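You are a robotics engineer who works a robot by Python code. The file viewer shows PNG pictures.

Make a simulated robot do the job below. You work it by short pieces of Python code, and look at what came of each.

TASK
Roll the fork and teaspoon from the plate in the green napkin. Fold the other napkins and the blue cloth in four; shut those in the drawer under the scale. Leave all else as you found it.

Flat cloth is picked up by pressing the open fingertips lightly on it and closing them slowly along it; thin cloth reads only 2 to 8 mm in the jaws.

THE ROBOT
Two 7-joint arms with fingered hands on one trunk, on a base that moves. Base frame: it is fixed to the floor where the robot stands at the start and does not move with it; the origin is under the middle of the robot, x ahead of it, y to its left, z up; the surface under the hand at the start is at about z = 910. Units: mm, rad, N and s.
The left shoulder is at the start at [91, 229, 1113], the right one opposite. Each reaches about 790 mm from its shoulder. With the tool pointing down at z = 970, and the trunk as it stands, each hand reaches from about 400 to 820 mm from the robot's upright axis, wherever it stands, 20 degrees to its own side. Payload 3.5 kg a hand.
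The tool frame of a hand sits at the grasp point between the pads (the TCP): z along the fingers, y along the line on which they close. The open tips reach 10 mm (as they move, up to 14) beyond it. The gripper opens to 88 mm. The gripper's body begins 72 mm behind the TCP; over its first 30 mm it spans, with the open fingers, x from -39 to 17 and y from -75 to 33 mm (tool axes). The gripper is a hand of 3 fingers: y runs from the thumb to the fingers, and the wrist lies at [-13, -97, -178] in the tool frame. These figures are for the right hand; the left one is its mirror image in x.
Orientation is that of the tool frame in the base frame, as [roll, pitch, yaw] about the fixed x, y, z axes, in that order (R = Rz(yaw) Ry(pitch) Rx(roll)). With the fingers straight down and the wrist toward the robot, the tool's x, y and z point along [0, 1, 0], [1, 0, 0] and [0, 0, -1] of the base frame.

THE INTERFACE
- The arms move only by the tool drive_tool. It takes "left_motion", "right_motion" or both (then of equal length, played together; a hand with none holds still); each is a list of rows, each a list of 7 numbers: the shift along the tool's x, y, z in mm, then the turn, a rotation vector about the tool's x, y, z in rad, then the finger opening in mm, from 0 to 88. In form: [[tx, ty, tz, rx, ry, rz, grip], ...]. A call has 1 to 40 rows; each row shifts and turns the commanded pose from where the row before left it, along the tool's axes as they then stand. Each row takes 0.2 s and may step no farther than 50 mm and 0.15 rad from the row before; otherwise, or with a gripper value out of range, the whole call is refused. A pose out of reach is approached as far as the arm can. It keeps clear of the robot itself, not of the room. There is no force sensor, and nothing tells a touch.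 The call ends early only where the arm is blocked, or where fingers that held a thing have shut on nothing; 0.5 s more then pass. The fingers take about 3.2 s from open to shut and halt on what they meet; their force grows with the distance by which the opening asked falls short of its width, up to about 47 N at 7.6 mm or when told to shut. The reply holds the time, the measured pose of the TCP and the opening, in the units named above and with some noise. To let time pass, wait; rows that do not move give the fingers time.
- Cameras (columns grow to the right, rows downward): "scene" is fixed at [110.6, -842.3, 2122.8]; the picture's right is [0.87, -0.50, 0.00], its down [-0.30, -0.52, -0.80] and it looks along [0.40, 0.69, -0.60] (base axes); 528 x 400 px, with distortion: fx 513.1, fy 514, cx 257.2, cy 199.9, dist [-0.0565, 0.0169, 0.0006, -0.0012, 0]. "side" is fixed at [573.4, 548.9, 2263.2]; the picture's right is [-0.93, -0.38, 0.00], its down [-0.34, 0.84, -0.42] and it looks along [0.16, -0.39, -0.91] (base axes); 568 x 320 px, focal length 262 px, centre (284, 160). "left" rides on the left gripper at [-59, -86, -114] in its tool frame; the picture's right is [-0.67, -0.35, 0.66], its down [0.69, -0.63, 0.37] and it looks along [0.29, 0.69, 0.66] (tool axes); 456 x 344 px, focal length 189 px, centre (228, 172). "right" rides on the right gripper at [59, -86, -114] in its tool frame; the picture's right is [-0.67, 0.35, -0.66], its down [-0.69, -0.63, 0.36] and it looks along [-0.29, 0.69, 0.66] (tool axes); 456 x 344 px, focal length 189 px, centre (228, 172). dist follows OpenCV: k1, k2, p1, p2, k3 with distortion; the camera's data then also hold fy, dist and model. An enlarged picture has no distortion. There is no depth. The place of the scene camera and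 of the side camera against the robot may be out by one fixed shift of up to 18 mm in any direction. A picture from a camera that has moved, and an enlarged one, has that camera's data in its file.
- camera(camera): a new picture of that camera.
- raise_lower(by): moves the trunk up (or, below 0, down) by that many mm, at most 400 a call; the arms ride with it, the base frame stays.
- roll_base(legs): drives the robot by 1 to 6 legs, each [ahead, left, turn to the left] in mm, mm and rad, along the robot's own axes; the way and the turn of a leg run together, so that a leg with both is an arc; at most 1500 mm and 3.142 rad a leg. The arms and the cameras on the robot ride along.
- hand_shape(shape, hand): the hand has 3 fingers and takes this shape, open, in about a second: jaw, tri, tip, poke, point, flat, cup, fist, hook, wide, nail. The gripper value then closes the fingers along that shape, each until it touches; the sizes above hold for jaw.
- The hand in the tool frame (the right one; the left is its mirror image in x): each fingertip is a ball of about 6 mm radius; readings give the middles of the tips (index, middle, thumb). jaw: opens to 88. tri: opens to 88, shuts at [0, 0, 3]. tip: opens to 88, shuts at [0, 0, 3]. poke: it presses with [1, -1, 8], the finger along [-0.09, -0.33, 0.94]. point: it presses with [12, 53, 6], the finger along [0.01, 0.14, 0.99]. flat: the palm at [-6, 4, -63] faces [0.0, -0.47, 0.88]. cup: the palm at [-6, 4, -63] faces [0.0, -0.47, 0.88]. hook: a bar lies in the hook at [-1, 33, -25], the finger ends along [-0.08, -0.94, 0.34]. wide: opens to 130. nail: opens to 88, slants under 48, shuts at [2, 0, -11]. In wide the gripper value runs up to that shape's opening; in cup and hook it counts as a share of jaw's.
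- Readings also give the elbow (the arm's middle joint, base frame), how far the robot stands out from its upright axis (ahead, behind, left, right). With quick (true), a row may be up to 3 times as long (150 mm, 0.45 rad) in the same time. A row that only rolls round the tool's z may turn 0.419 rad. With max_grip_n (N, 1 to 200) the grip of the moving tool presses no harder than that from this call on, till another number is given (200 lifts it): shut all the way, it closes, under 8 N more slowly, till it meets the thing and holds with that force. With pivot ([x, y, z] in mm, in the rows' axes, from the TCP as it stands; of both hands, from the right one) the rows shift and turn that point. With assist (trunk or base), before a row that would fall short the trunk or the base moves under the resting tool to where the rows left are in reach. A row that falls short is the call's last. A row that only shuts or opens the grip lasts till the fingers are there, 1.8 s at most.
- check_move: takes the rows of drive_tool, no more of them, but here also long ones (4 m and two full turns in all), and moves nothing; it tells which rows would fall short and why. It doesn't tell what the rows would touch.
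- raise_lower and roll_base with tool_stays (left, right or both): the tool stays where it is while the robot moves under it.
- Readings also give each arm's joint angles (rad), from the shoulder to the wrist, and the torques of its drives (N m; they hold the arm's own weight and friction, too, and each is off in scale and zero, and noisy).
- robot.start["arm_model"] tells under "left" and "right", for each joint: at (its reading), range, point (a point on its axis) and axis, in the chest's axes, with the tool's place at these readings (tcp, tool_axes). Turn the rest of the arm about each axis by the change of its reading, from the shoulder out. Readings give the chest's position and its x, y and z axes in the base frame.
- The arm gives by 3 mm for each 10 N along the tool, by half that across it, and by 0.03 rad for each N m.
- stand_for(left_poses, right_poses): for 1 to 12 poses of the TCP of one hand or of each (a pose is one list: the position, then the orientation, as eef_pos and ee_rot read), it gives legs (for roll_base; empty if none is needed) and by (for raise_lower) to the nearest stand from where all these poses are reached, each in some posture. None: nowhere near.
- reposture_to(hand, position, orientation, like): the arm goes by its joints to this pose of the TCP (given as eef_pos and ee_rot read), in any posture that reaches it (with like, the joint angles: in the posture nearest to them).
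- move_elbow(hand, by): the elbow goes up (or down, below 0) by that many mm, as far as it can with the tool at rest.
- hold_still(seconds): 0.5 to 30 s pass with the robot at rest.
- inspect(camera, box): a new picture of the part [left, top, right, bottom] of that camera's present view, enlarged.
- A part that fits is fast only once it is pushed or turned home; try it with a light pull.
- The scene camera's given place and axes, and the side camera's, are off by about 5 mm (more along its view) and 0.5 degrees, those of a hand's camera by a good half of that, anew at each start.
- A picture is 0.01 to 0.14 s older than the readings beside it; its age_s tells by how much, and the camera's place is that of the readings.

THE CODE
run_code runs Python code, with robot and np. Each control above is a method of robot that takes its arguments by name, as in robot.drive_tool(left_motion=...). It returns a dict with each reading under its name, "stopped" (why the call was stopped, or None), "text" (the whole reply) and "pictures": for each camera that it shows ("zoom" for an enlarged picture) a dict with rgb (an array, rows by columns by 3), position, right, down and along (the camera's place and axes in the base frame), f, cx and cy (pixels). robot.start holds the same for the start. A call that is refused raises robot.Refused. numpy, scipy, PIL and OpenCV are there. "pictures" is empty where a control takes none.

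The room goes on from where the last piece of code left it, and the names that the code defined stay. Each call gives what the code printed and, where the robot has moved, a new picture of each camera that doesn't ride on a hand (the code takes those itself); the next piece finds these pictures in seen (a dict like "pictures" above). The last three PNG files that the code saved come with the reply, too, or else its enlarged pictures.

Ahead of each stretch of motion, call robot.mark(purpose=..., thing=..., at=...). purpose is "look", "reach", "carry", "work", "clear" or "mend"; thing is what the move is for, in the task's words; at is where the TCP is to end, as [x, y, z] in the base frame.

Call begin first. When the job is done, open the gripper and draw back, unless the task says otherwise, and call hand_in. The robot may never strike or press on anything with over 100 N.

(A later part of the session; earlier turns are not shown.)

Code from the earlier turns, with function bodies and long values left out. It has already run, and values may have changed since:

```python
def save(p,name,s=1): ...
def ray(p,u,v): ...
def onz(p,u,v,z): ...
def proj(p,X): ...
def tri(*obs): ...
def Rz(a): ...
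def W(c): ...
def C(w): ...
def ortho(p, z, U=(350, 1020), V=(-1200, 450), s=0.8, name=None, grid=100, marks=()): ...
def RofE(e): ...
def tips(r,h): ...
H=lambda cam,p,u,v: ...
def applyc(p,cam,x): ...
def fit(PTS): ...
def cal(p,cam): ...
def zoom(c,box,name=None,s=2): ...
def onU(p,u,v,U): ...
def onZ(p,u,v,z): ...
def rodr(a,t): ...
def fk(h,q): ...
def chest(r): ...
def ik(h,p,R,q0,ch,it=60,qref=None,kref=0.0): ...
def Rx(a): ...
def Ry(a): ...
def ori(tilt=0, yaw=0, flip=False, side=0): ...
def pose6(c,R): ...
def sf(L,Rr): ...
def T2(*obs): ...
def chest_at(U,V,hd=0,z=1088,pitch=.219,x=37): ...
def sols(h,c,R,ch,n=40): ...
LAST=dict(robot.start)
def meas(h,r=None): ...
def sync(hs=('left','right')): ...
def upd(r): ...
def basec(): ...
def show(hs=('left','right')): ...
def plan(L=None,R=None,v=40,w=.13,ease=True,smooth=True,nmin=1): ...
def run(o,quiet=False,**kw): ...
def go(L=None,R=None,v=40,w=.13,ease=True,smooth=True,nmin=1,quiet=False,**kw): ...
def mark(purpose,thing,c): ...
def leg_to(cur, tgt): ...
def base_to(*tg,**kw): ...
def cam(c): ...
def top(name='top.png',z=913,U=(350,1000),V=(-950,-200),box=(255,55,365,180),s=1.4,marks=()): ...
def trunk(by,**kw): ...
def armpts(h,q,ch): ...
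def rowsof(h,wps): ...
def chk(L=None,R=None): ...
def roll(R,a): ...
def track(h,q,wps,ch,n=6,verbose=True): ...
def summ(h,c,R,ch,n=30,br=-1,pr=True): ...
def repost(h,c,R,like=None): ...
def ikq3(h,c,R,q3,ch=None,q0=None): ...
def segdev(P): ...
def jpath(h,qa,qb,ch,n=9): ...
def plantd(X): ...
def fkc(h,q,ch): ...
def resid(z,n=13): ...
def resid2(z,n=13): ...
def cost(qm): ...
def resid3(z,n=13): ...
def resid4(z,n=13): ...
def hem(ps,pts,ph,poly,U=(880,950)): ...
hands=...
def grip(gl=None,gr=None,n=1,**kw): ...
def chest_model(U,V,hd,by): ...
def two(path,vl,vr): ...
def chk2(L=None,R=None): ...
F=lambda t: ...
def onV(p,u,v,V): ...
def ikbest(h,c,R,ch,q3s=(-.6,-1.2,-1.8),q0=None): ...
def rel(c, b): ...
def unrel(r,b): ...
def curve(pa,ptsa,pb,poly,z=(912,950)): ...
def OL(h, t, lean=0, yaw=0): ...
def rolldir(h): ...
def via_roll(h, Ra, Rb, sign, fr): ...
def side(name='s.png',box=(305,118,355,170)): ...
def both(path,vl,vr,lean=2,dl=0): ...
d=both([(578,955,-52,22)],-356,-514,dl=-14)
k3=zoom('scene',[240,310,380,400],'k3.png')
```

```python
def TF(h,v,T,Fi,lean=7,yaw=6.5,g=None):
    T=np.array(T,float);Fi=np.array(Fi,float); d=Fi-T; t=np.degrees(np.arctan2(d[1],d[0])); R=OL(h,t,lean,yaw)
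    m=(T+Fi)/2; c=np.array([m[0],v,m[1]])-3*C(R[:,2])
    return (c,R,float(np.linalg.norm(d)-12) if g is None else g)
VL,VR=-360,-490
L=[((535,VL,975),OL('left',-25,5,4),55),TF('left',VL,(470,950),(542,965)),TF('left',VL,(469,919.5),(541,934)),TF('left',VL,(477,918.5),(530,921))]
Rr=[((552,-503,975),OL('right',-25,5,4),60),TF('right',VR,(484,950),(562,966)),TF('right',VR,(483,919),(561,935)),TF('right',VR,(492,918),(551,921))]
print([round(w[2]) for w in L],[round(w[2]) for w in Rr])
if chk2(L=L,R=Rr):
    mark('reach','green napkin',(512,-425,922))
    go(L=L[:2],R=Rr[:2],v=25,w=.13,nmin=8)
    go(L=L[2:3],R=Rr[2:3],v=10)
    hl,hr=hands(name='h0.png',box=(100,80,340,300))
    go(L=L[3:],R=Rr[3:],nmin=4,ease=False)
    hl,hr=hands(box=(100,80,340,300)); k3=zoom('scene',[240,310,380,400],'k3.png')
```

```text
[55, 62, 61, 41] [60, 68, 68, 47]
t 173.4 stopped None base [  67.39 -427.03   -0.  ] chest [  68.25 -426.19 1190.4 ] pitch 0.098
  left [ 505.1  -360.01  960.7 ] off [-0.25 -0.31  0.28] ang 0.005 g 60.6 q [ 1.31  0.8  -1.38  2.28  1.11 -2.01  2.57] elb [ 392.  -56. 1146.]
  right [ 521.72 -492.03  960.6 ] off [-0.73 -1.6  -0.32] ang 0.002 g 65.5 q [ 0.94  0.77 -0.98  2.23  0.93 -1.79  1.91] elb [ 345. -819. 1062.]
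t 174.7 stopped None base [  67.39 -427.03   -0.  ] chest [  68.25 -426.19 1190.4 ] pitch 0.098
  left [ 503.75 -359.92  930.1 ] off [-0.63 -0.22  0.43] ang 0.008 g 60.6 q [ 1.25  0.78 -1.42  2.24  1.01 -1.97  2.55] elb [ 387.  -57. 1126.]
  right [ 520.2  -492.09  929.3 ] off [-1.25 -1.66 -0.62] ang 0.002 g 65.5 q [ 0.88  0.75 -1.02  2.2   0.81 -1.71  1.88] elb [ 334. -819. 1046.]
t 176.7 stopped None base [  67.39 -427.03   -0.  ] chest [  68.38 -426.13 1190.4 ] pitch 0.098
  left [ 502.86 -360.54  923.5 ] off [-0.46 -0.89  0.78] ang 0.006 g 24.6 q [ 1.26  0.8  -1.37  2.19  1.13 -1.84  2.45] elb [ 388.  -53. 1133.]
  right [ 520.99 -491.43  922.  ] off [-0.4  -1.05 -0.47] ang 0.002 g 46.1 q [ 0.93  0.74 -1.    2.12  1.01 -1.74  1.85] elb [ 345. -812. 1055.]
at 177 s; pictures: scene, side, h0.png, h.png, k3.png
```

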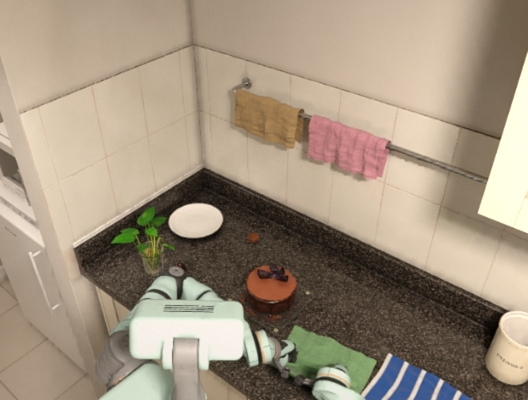

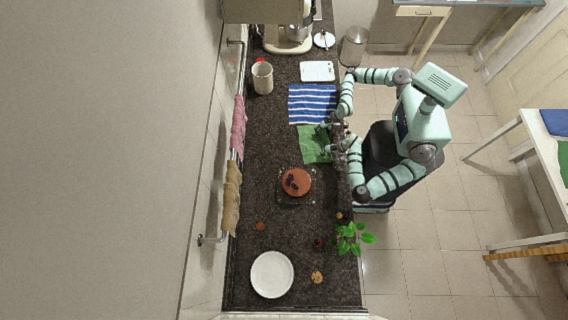

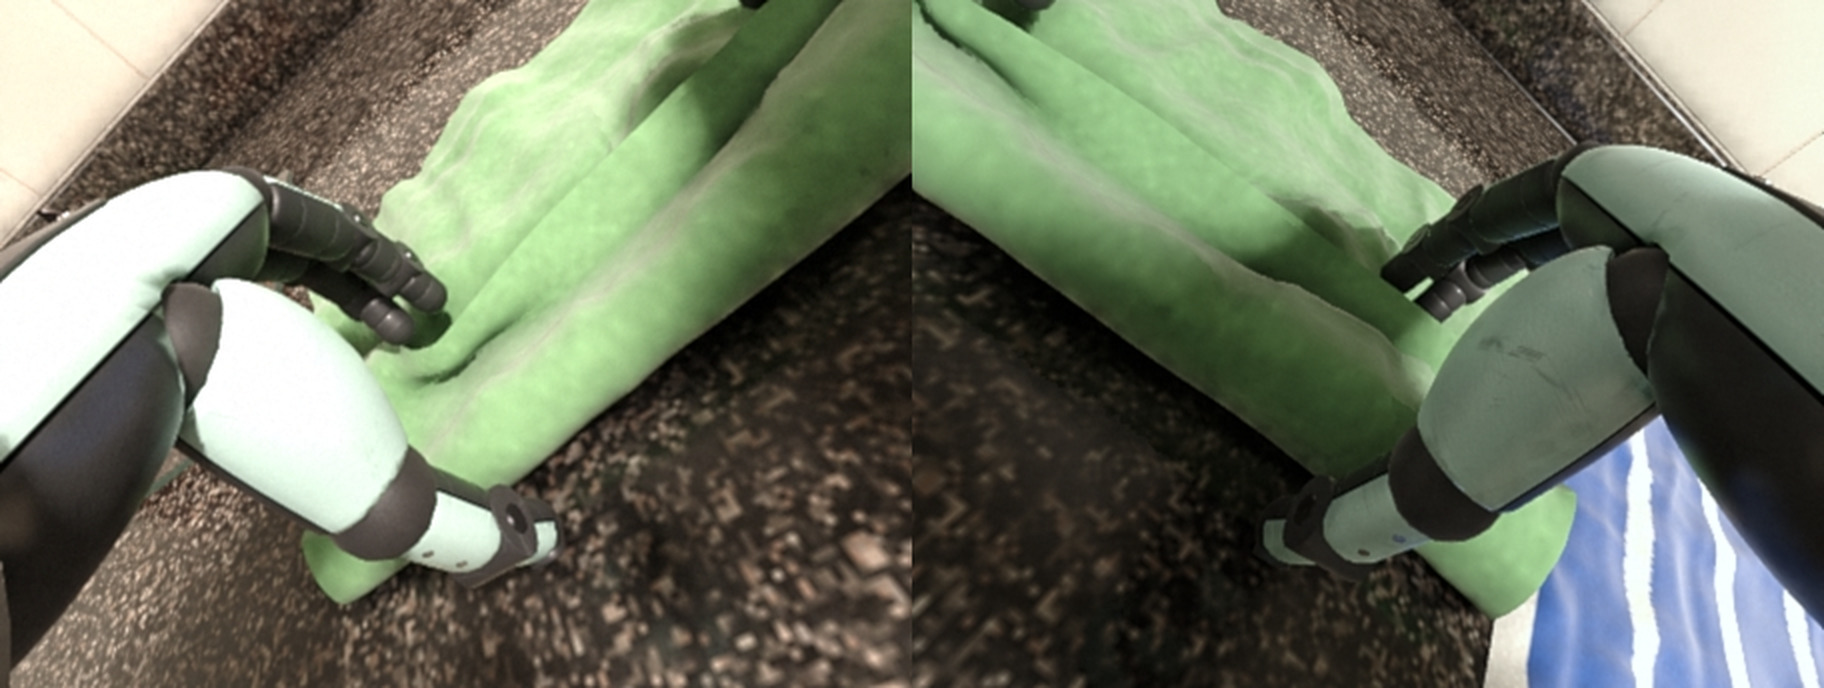

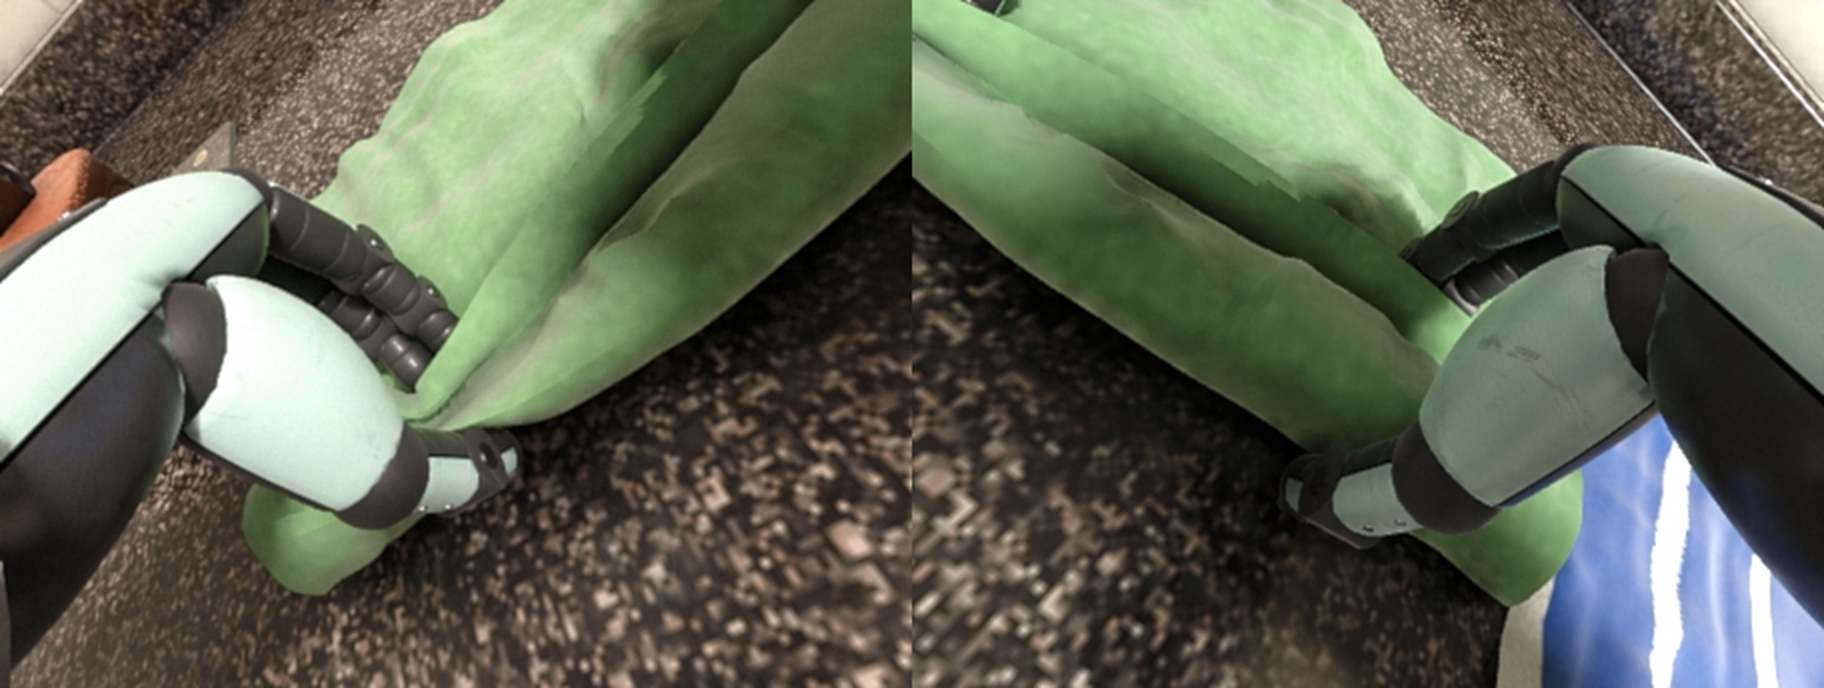

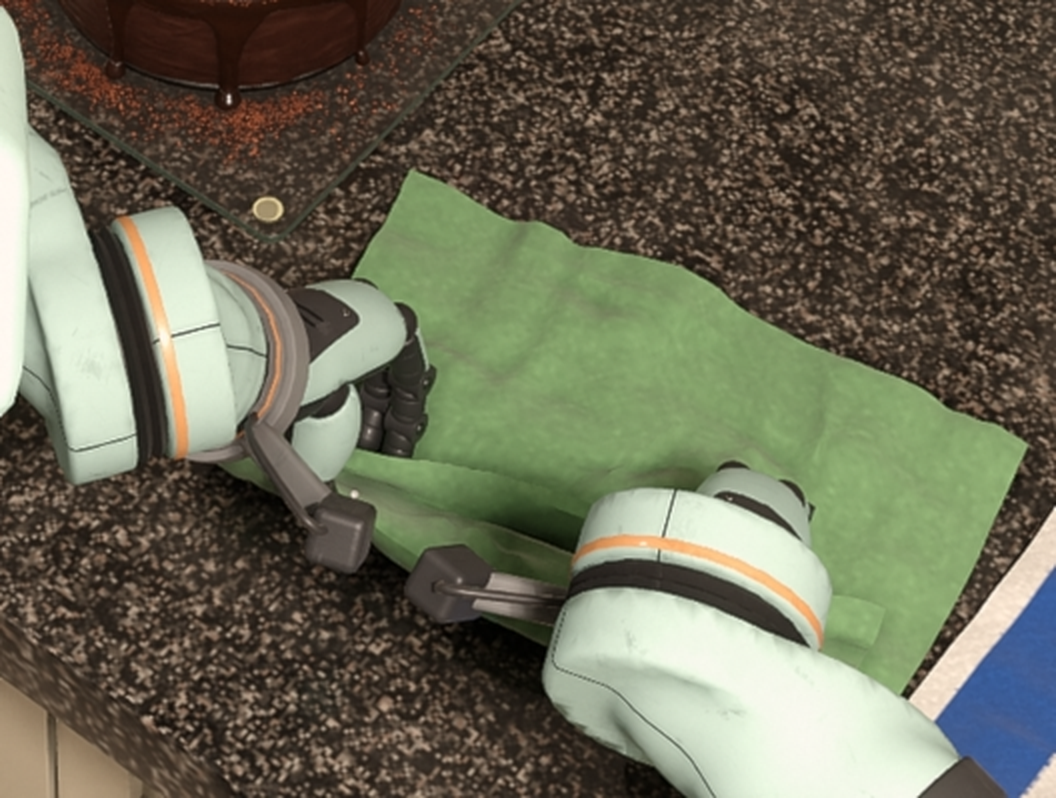

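```python
grip(0,0,n=1,max_grip_n=10); print(LAST['left_fingertips'],LAST['right_fingertips'])
hl,hr=hands(box=(100,80,340,300)); n2=side()
```

```text
t 179.2 stopped None base [  67.39 -427.03   -0.  ] chest [  67.39 -426.18 1190.4 ] pitch 0.097
  left [ 503.34 -360.41  926.6 ] off [ 0.02 -0.75  3.88] ang 0.009 g 8.7 q [ 1.26  0.8  -1.37  2.19  1.13 -1.85  2.45] elb [ 388.  -53. 1135.]
  right [ 520.9  -491.93  922.3 ] off [-0.49 -1.55 -0.17] ang 0.002 g 19.1 q [ 0.93  0.74 -1.    2.12  1.02 -1.73  1.84] elb [ 344. -813. 1055.]
[[-5.2, 7.5, 3.6], [8.6, 6.7, 2.7], [-0.6, -6.2, 1.5]] [[4.2, 13.8, 1.4], [-9.5, 18.0, 3.1], [0.1, -9.1, 2.2]]
at 180 s; pictures: scene, side, h.png, s.png
```

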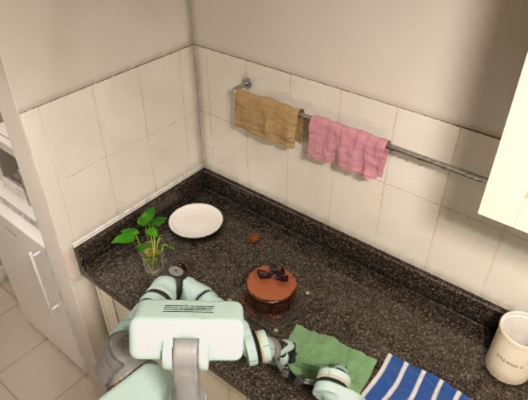

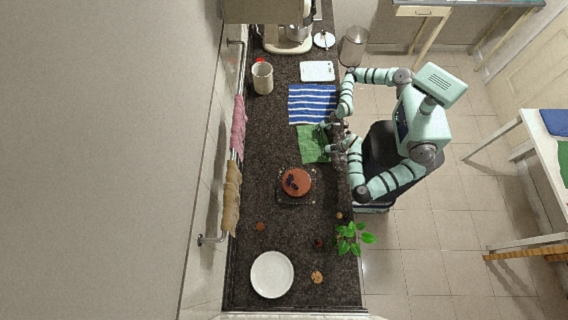

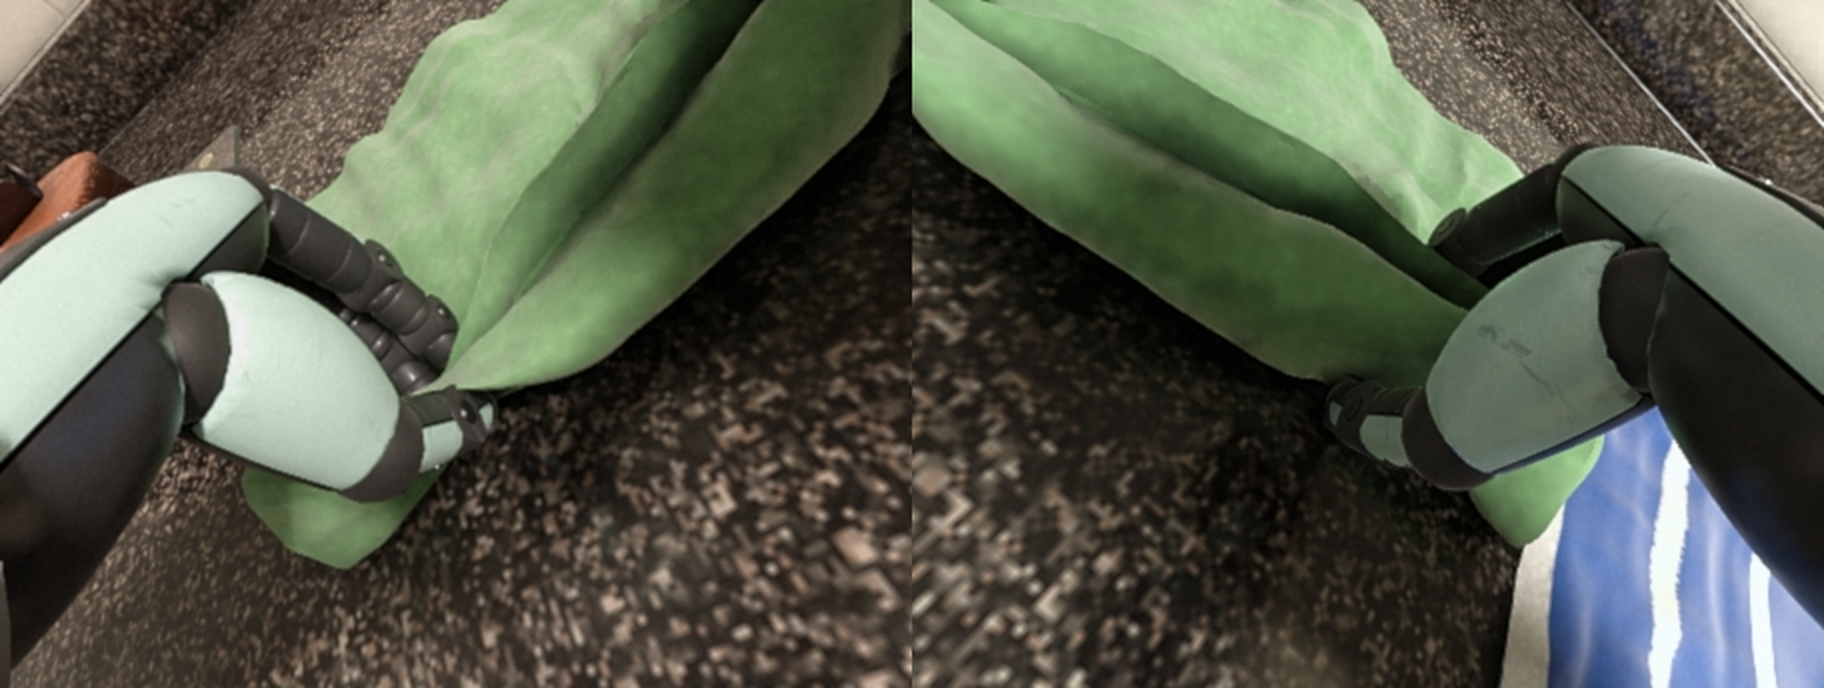

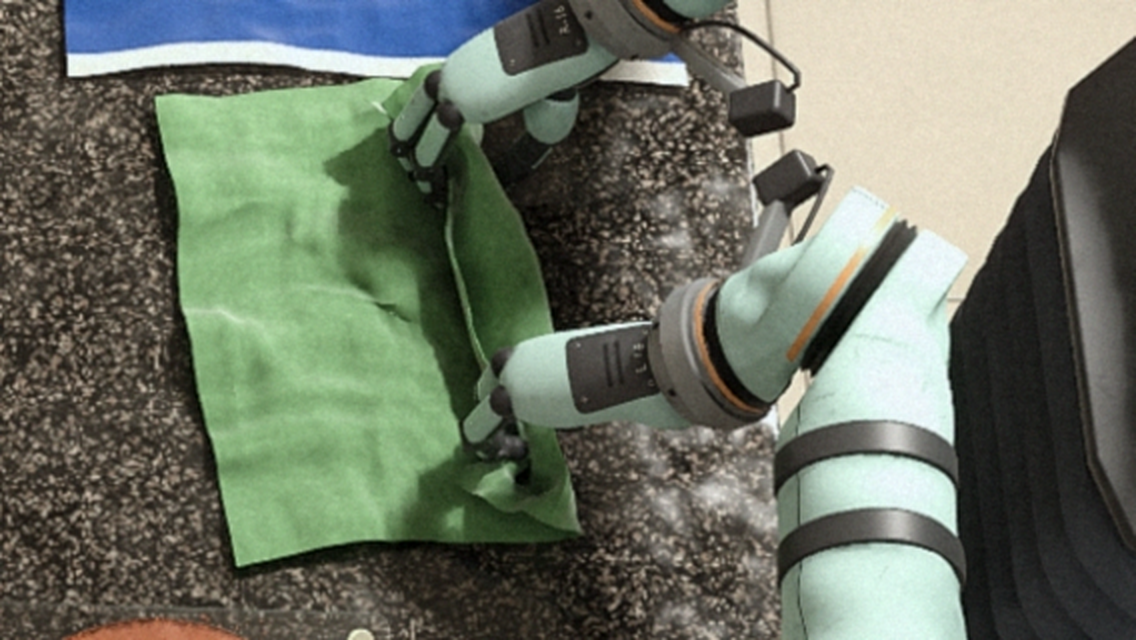

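```python
def both2(path,ul,ur,vl,vr,lean=7,yaw=6.5):
    return dict(L=[((ul+p[0],vl,p[1]),OL('left',p[2],lean,yaw))+tuple(p[3:]) for p in path],R=[((ur+p[0],vr,p[1]),OL('right',p[2],lean,yaw))+tuple(p[3:]) for p in path])
for tmax in(-75,-70,-65,-60):
    d=both2([(2,932,-20),(4,940,-45),(6,941,tmax)],503,521,-360,-490.5)
    if chk2(**d): break
print(tmax)
mark('work','green napkin',(518,-425,941))
go(**d,v=9,w=.11); print(LAST['left_fingertips'],LAST['right_fingertips'])
hl,hr=hands(box=(60,40,400,330)); k3=zoom('scene',[240,310,380,400],'k3.png')
```

```text
-75
t 183.0 stopped None base [  67.48 -427.07   -0.  ] chest [  68.93 -425.81 1190.5 ] pitch 0.098
  left [ 509.52 -360.22  943.  ] off [ 0.52 -0.22  2.  ] ang 0.006 g 7.5 q [ 1.41  0.52 -1.35  0.98  2.79 -2.14  1.69] elb [ 420. -143. 1146.]
  right [ 530.01 -490.83  943.2 ] off [ 3.01 -0.33  2.2 ] ang 0.012 g 8.7 q [ 1.46  0.27 -1.26  0.57  2.81 -2.51  1.59] elb [ 420. -637. 1139.]
[[-5.0, 7.7, 2.5], [9.3, 6.1, 2.8], [-1.2, -5.2, 0.0]] [[5.4, 10.8, 2.1], [-9.4, 8.7, 3.1], [0.0, -6.2, 1.8]]
at 183 s; pictures: scene, side, h.png, k3.png
```

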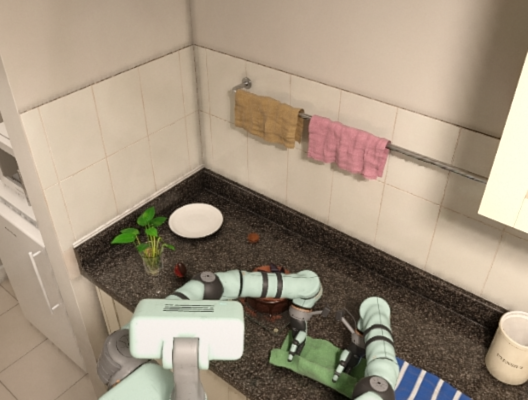

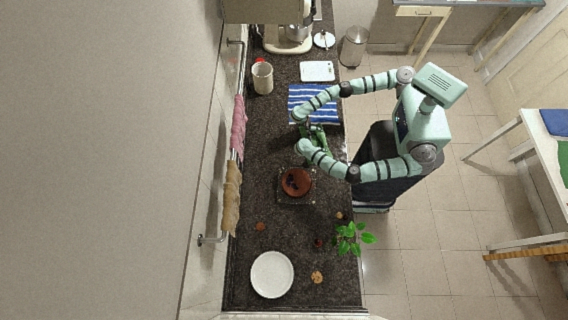

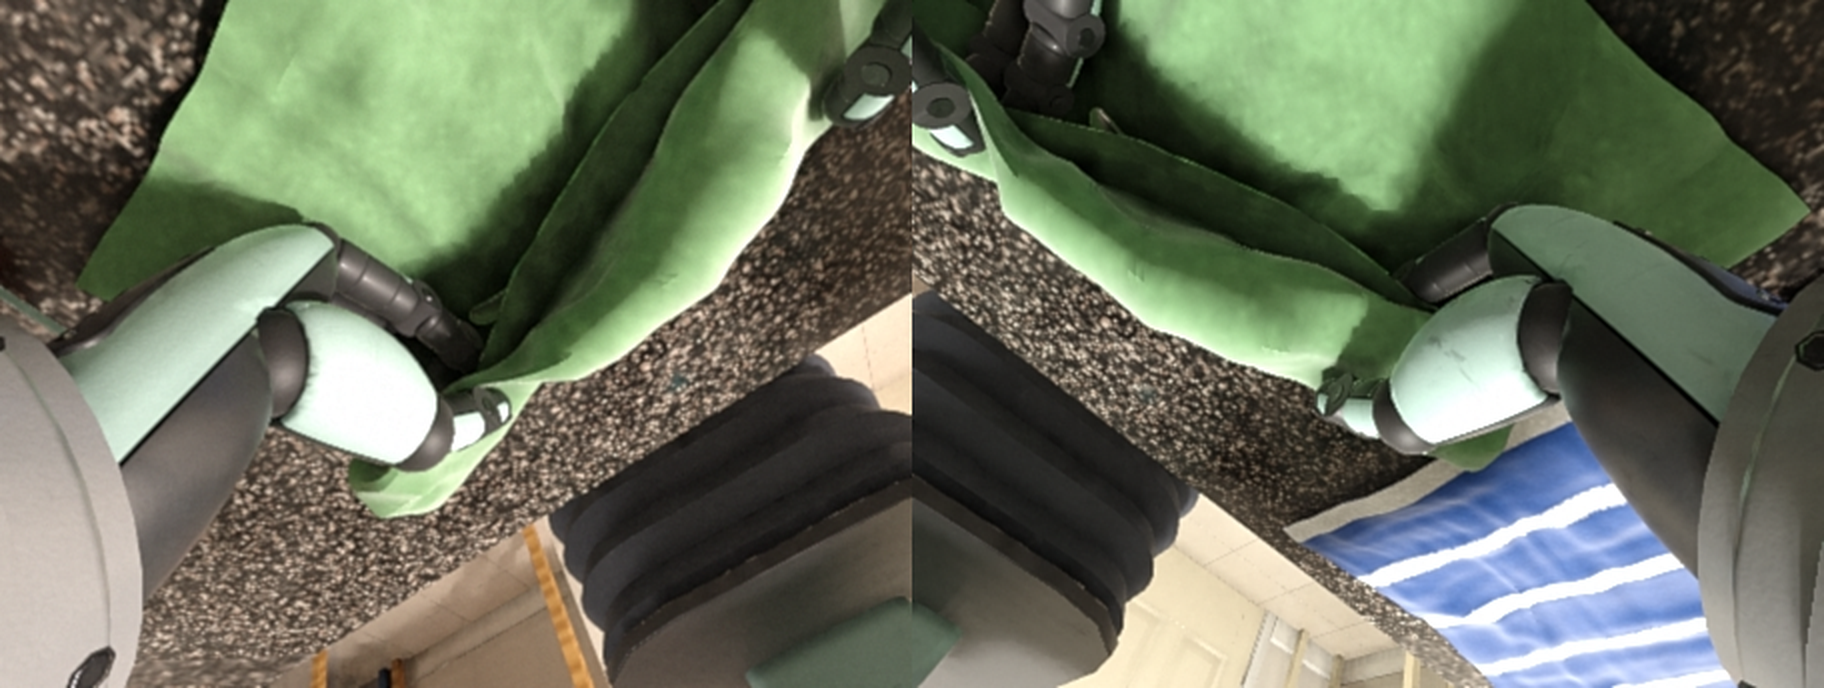

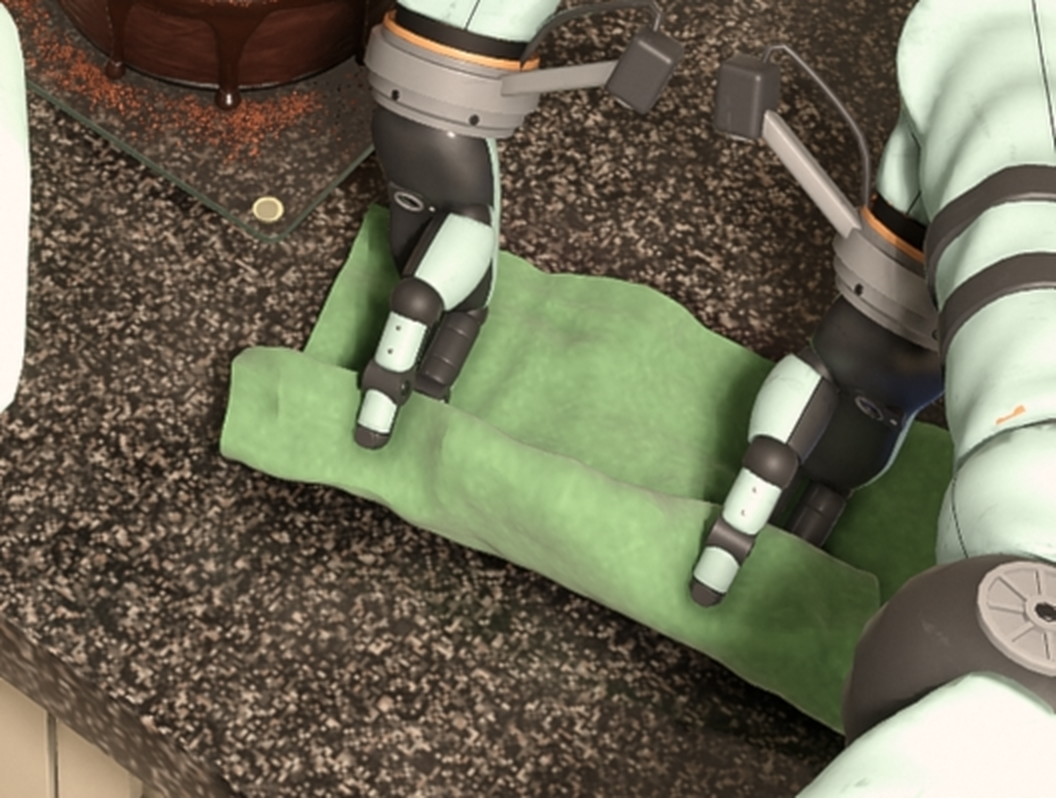

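```python
def bright(p,name,g=.5,s=2):
    im=(255*(p['rgb']/255.)**g).astype(np.uint8); save(im,name,s)
q1=zoom('left',[200,50,400,240]); q2=zoom('right',[40,40,270,220])
bright(q1,'q1.png'); bright(q2,'q2.png'); n2=side()
```

```text
at 183 s; pictures: q1.png, q2.png, s.png
```

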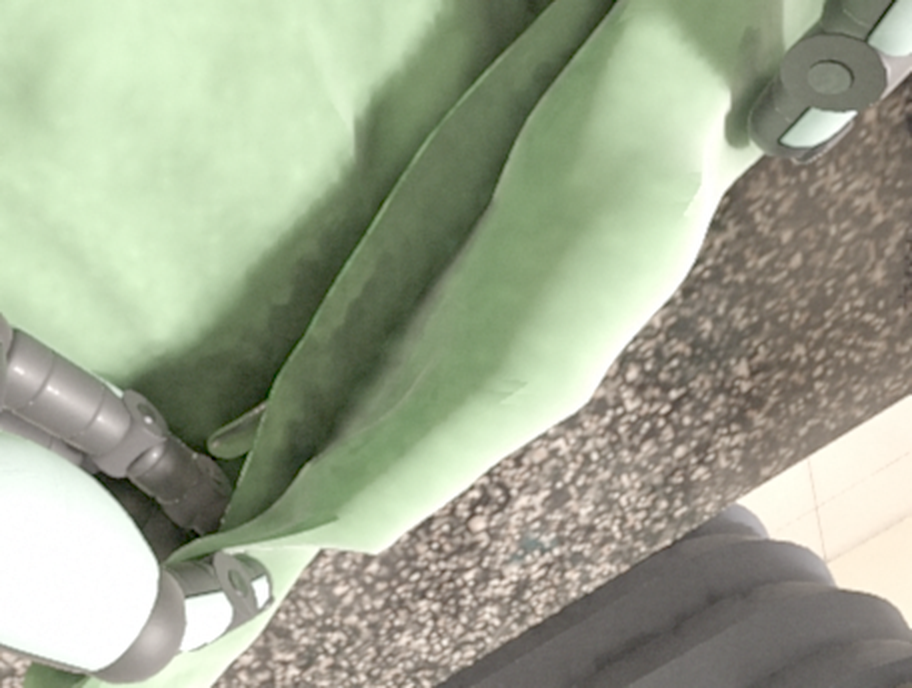

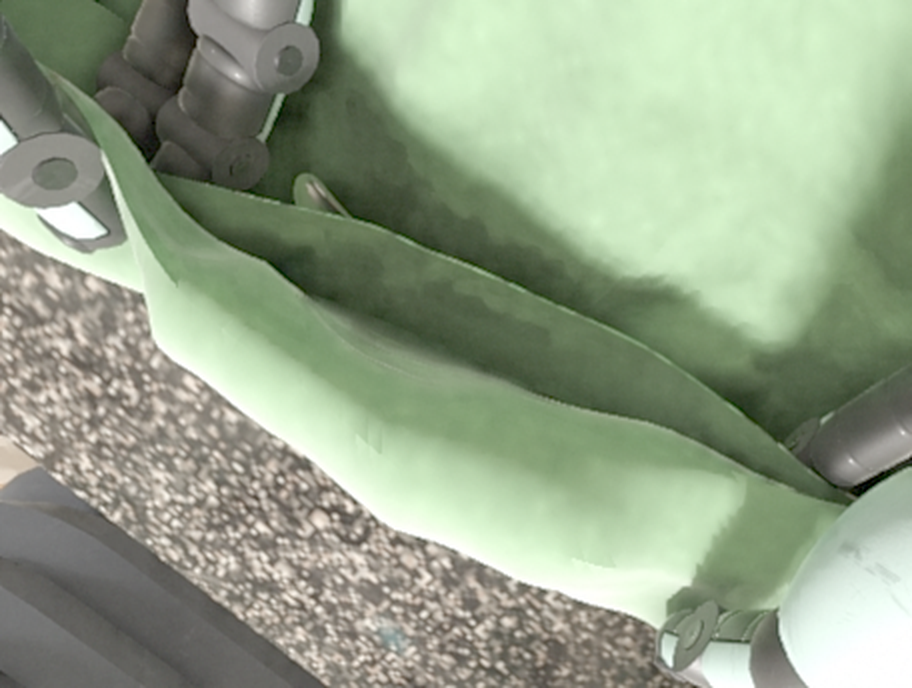

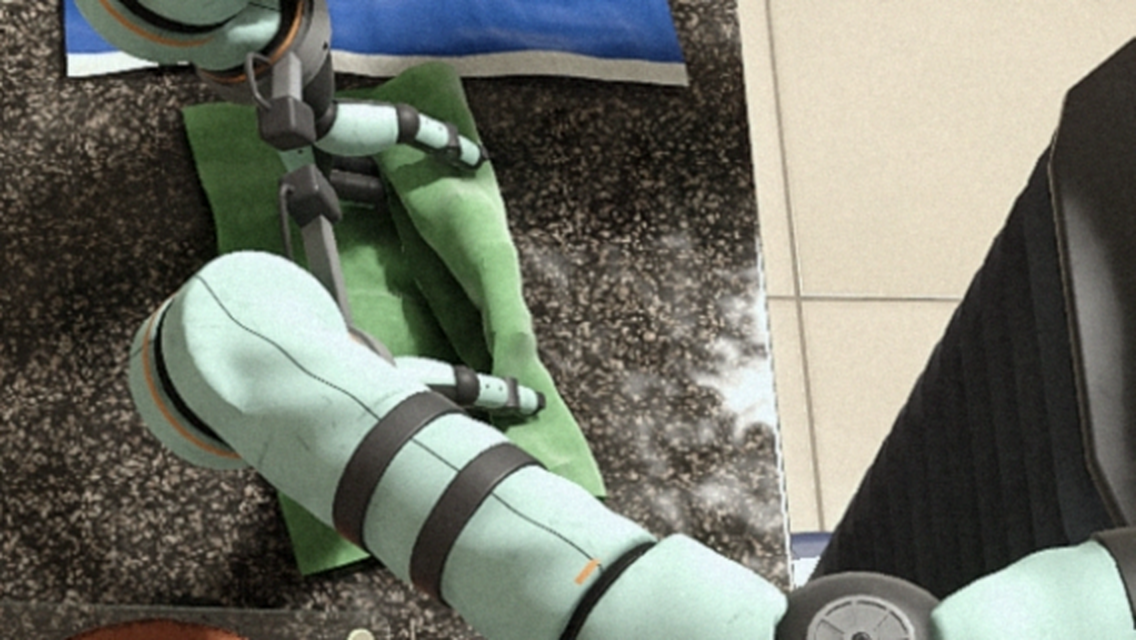

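```python
print('spoon end',T2((q1,213,448),(q2,303,178)))
print('spoon dir'); curve(q1,[(240,432),(258,421)],q2,[(303,178),(330,215),(360,250)],z=(905,960))
print('hem edge'); curve(q2,[(230,188),(300,207),(400,240),(520,290),(640,345),(760,425)],q1,[(225,525),(250,445),(280,365),(340,270),(430,140),(500,62),(560,0)],z=(910,965))
print('loop front'); curve(q2,[(270,263),(400,350),(560,400),(680,438)],q1,[(220,545),(310,460),(400,350),(490,205),(530,110),(620,0)],z=(915,975))
print('far edge',[onZ(n2,u/2,v/2,913).round() for u,v in[(183,108),(303,575)]])
print(C(tips(LAST,'left')),C(tips(LAST,'right')))
```

```text
spoon end (array([ 513.37, -367.48,  904.57]), [0.2, 0.2])
spoon dir
   [ 516.6 -376.4  911.2] 0.0
   [ 519.9 -382.1  917. ] 0.1
hem edge
   [ 519.7 -371.7  932.8] 0.1
   [ 521.9 -379.3  925. ] 0.0
   [ 523.5 -392.   910.4] 0.3
   [ 536.  -416.5  910.6] 0.5
   [ 550.6 -441.8  917.2] 0.1
   [ 563.7 -467.6  930.8] 0.5
loop front
   [ 523.4 -389.1  945. ] 0.1
   [ 505.8 -406.6  915. ] 2.7
   [ 538.2 -438.6  934.2] 0.2
   [ 543.1 -461.6  918.6] 0.1
far edge [array([ 661., -536.,  913.]), array([ 609., -288.,  913.])]
[[ 510.29 -365.43  935.07]
 [ 506.39 -351.61  936.1 ]
 [ 508.45 -361.54  948.06]] [[ 530.91 -485.12  932.39]
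 [ 529.31 -499.96  933.72]
 [ 526.61 -490.98  948.69]]
at 183 s; pictures: none, as the robot has not moved
```

```python
q3=zoom('left',[235,150,285,195]); q4=zoom('right',[100,70,150,110]); bright(q3,'q1.png',.45); bright(q4,'q2.png',.45)
print([onZ(q1,u/2,v/2,914).round(1) for u,v in[(213,448),(258,421)]],[onZ(q2,u/2,v/2,914).round(1) for u,v in[(303,178),(326,211)]])
```

```text
[array([ 519., -369.,  914.]), array([ 518. , -381.9,  914. ])] [array([ 519.9, -372. ,  914. ]), array([ 518. , -378.7,  914. ])]
at 183 s; pictures: q1.png, q2.png
```

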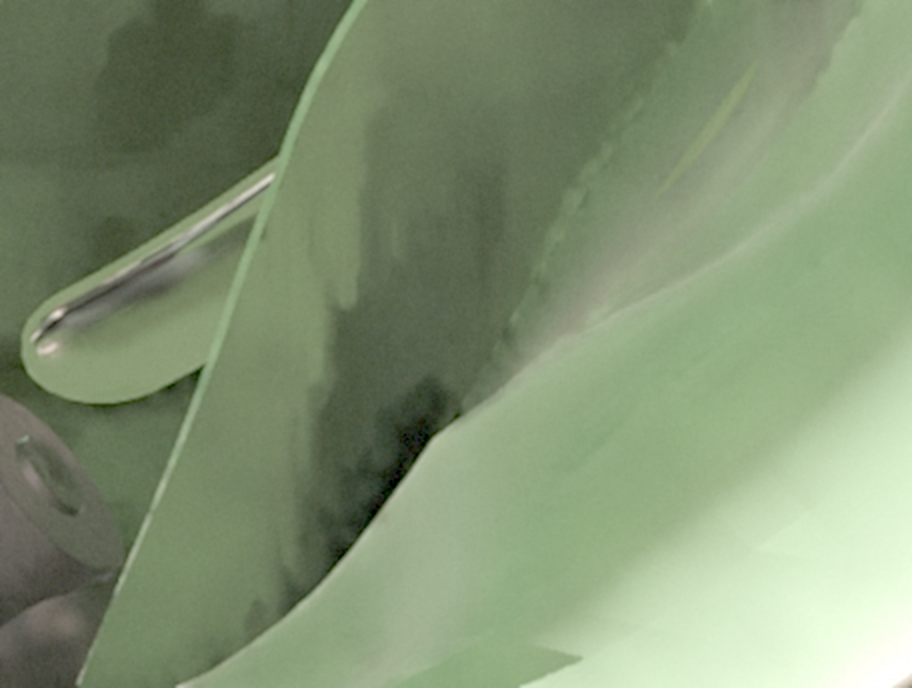

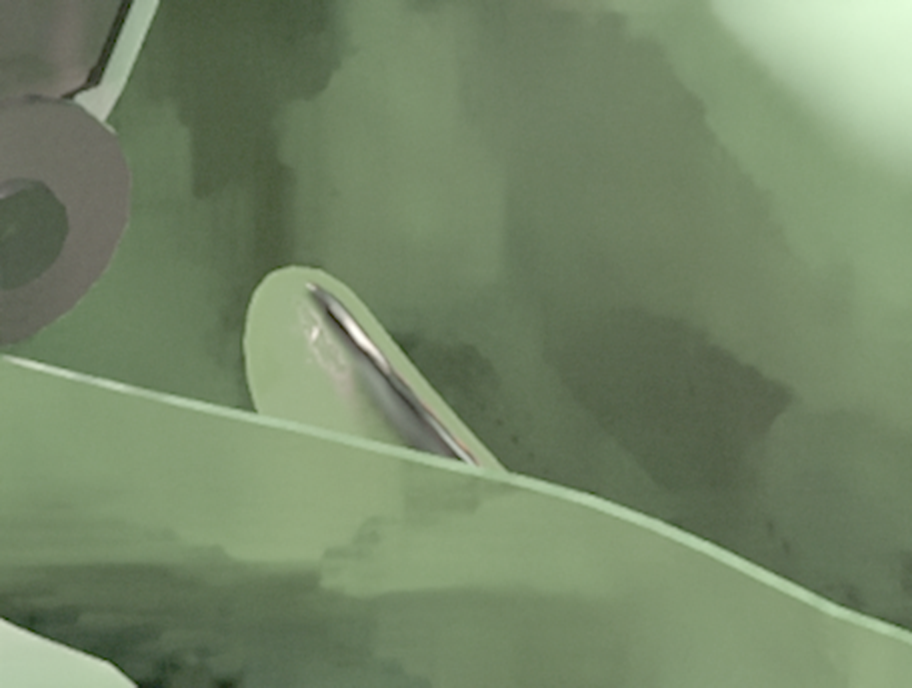

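```python
def plane(p,a,b):
    o,d1=ray(p,a[0]/2,a[1]/2); _,d2=ray(p,b[0]/2,b[1]/2); n=np.cross(d1,d2); return C(o),C(n/np.linalg.norm(n))
for p,a_,b_ in[(q3,(60,290),(280,157)),(q3,(150,395),(205,368)),(q4,(345,292),(505,470)),(q4,(246,370),(259,412))]:
    o,n=plane(p,a_,b_)
    print([('z',z,'U',round(o[0]-(n[1]*(-480-o[1])+n[2]*(z-o[2]))/n[0])) for z in(916,928,940)])
```

```text
[('z', 916, 'U', 515), ('z', 928, 'U', 522), ('z', 940, 'U', 530)]
[('z', 916, 'U', 495), ('z', 928, 'U', 503), ('z', 940, 'U', 512)]
[('z', 916, 'U', 514), ('z', 928, 'U', 523), ('z', 940, 'U', 531)]
[('z', 916, 'U', 423), ('z', 928, 'U', 437), ('z', 940, 'U', 450)]
at 183 s; pictures: none, as the robot has not moved
```

```python
d=both2([(14,942,-72)],506,519,-360,-490.5)
go(**d,v=6)
mark('clear','green napkin',(565,-425,955))
d=both2([(16,946,-72,18),(30,949,-70,22),(52,958,-64,24)],506,519,-360,-490.5)
print(chk2(**d))
go(**{k:v[:1] for k,v in d.items()},nmin=4,ease=False)
hl,hr=hands(name='h0.png',box=(60,40,400,330))
go(**{k:v[1:] for k,v in d.items()},v=8)
hl,hr=hands(box=(60,40,400,330)); k3=zoom('scene',[240,310,380,400],'k3.png')
```

```text
t 184.3 stopped None base [  67.35 -427.13   -0.  ] chest [  69.6  -425.74 1190.3 ] pitch 0.099
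  left [ 520.96 -360.02  942.7 ] off [ 0.96 -0.02  0.7 ] ang 0.002 g 3.8 q [ 1.42  0.52 -1.34  0.97  2.74 -2.12  1.67] elb [ 421. -145. 1149.]
  right [ 534.66 -491.55  941.9 ] off [ 1.66 -1.05 -0.1 ] ang 0.007 g 8.4 q [ 1.45  0.31 -1.23  0.64  2.73 -2.44  1.56] elb [ 421. -647. 1140.]
True
t 186.0 stopped None base [  67.35 -427.13   -0.  ] chest [  68.39 -425.81 1190.4 ] pitch 0.098
  left [ 521.92 -360.6   947.1 ] off [-0.08 -0.6   1.1 ] ang 0.005 g 19.4 q [ 1.43  0.52 -1.34  0.96  2.75 -2.13  1.67] elb [ 422. -146. 1151.]
  right [ 535.37 -491.94  945.6 ] off [ 0.37 -1.44 -0.4 ] ang 0.007 g 17.7 q [ 1.45  0.3  -1.23  0.63  2.74 -2.45  1.56] elb [ 421. -645. 1142.]
t 187.9 stopped None base [  67.39 -427.03   -0.  ] chest [  69.86 -425.63 1190.3 ] pitch 0.099
  left [ 558.83 -360.47  958.6 ] off [ 0.83 -0.47  0.6 ] ang 0.004 g 25.2 q [ 1.48  0.49 -1.31  0.87  2.64 -2.1   1.6 ] elb [ 425. -160. 1165.]
  right [ 573.64 -491.36  956.8 ] off [ 2.64 -0.86 -1.2 ] ang 0.005 g 24.4 q [ 1.53  0.22 -1.2   0.41  2.58 -2.36  1.36] elb [ 421. -615. 1160.]
at 188 s; pictures: scene, side, h0.png, h.png, k3.png
```

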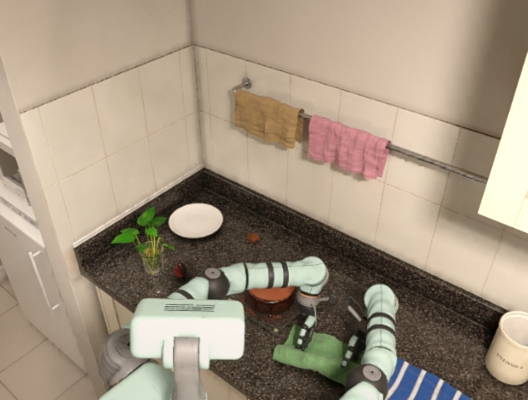

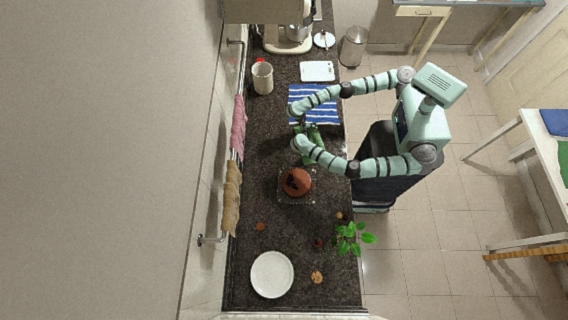

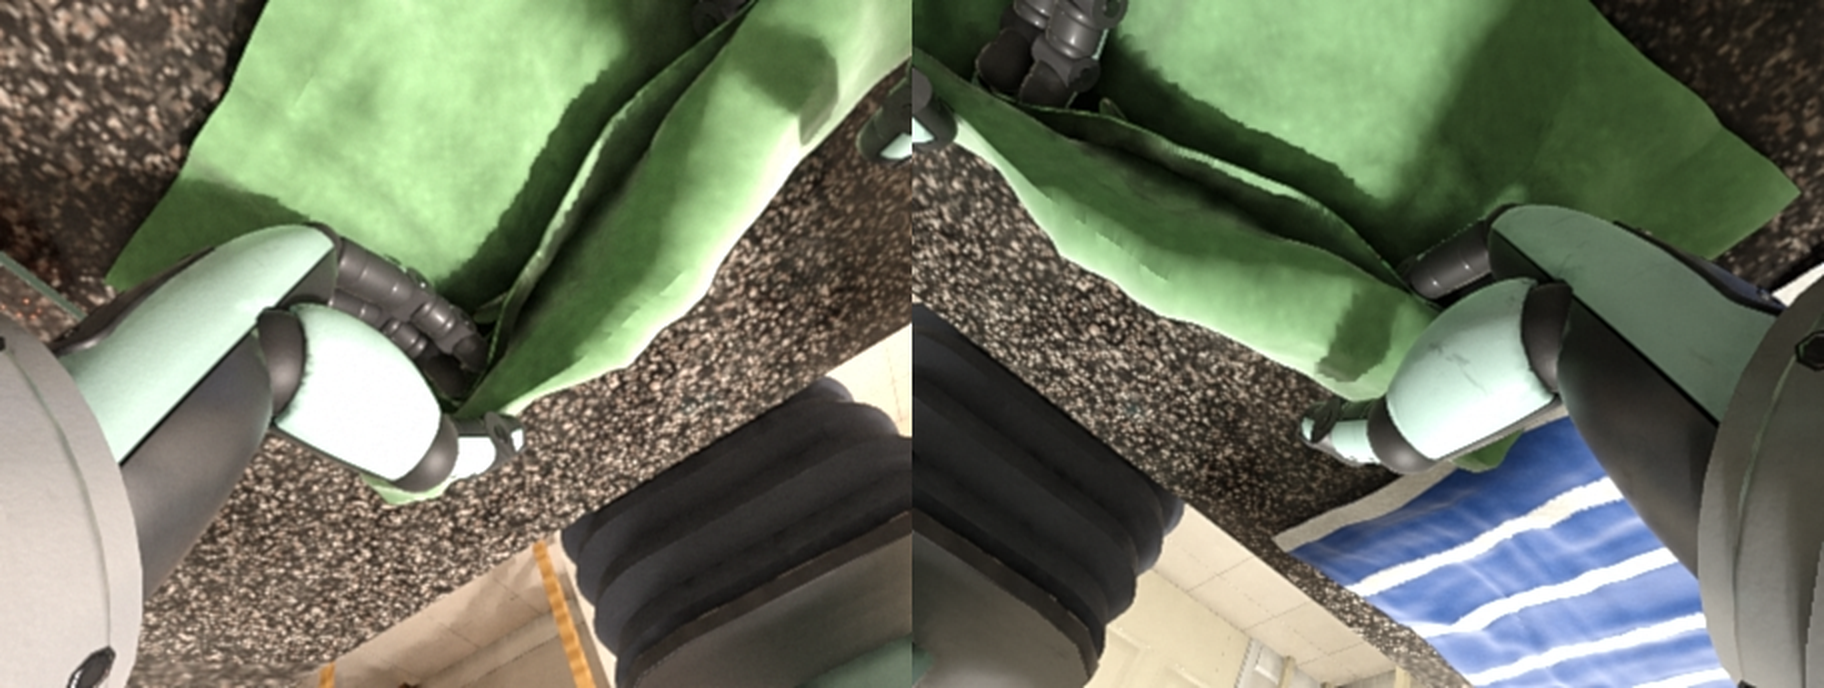

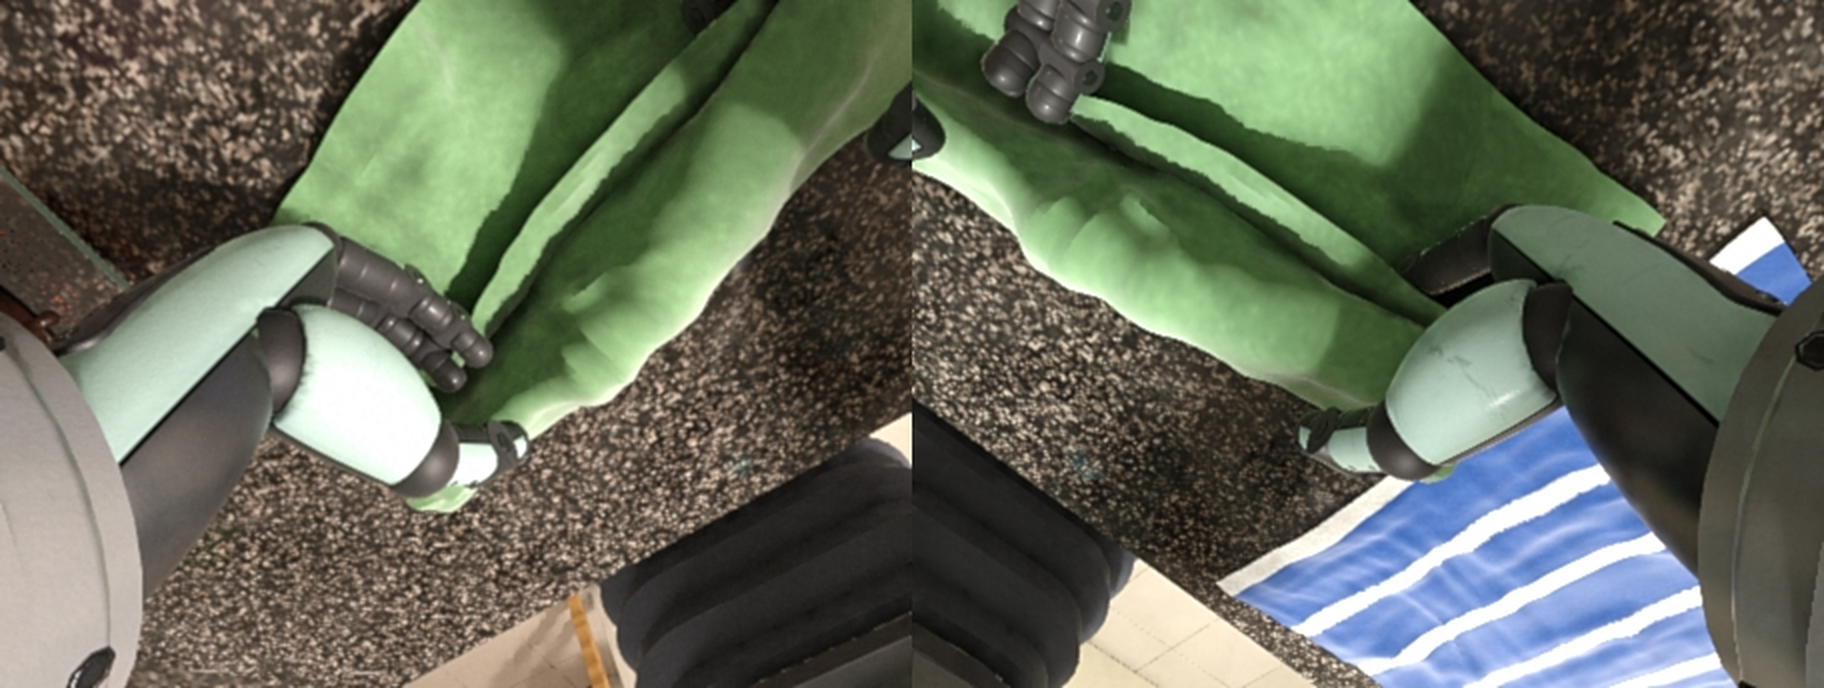

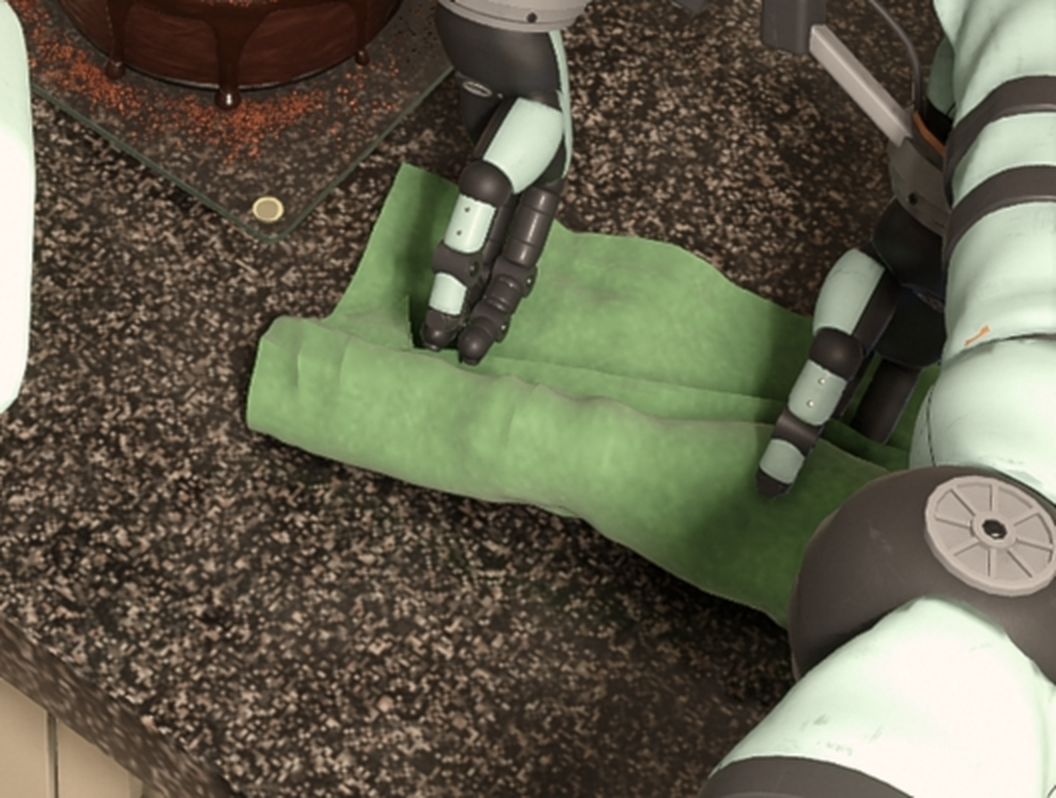

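```python
q1=zoom('left',[290,0,456,140]); q2=zoom('right',[130,110,330,300]); bright(q1,'q1.png',.6); bright(q2,'q2.png',.6); n2=side()
print(C(tips(LAST,'right')))
```

```text
[[ 578.76 -485.56  939.46]
 [ 578.39 -499.72  938.31]
 [ 562.96 -492.63  972.7 ]]
at 188 s; pictures: q1.png, q2.png, s.png
```

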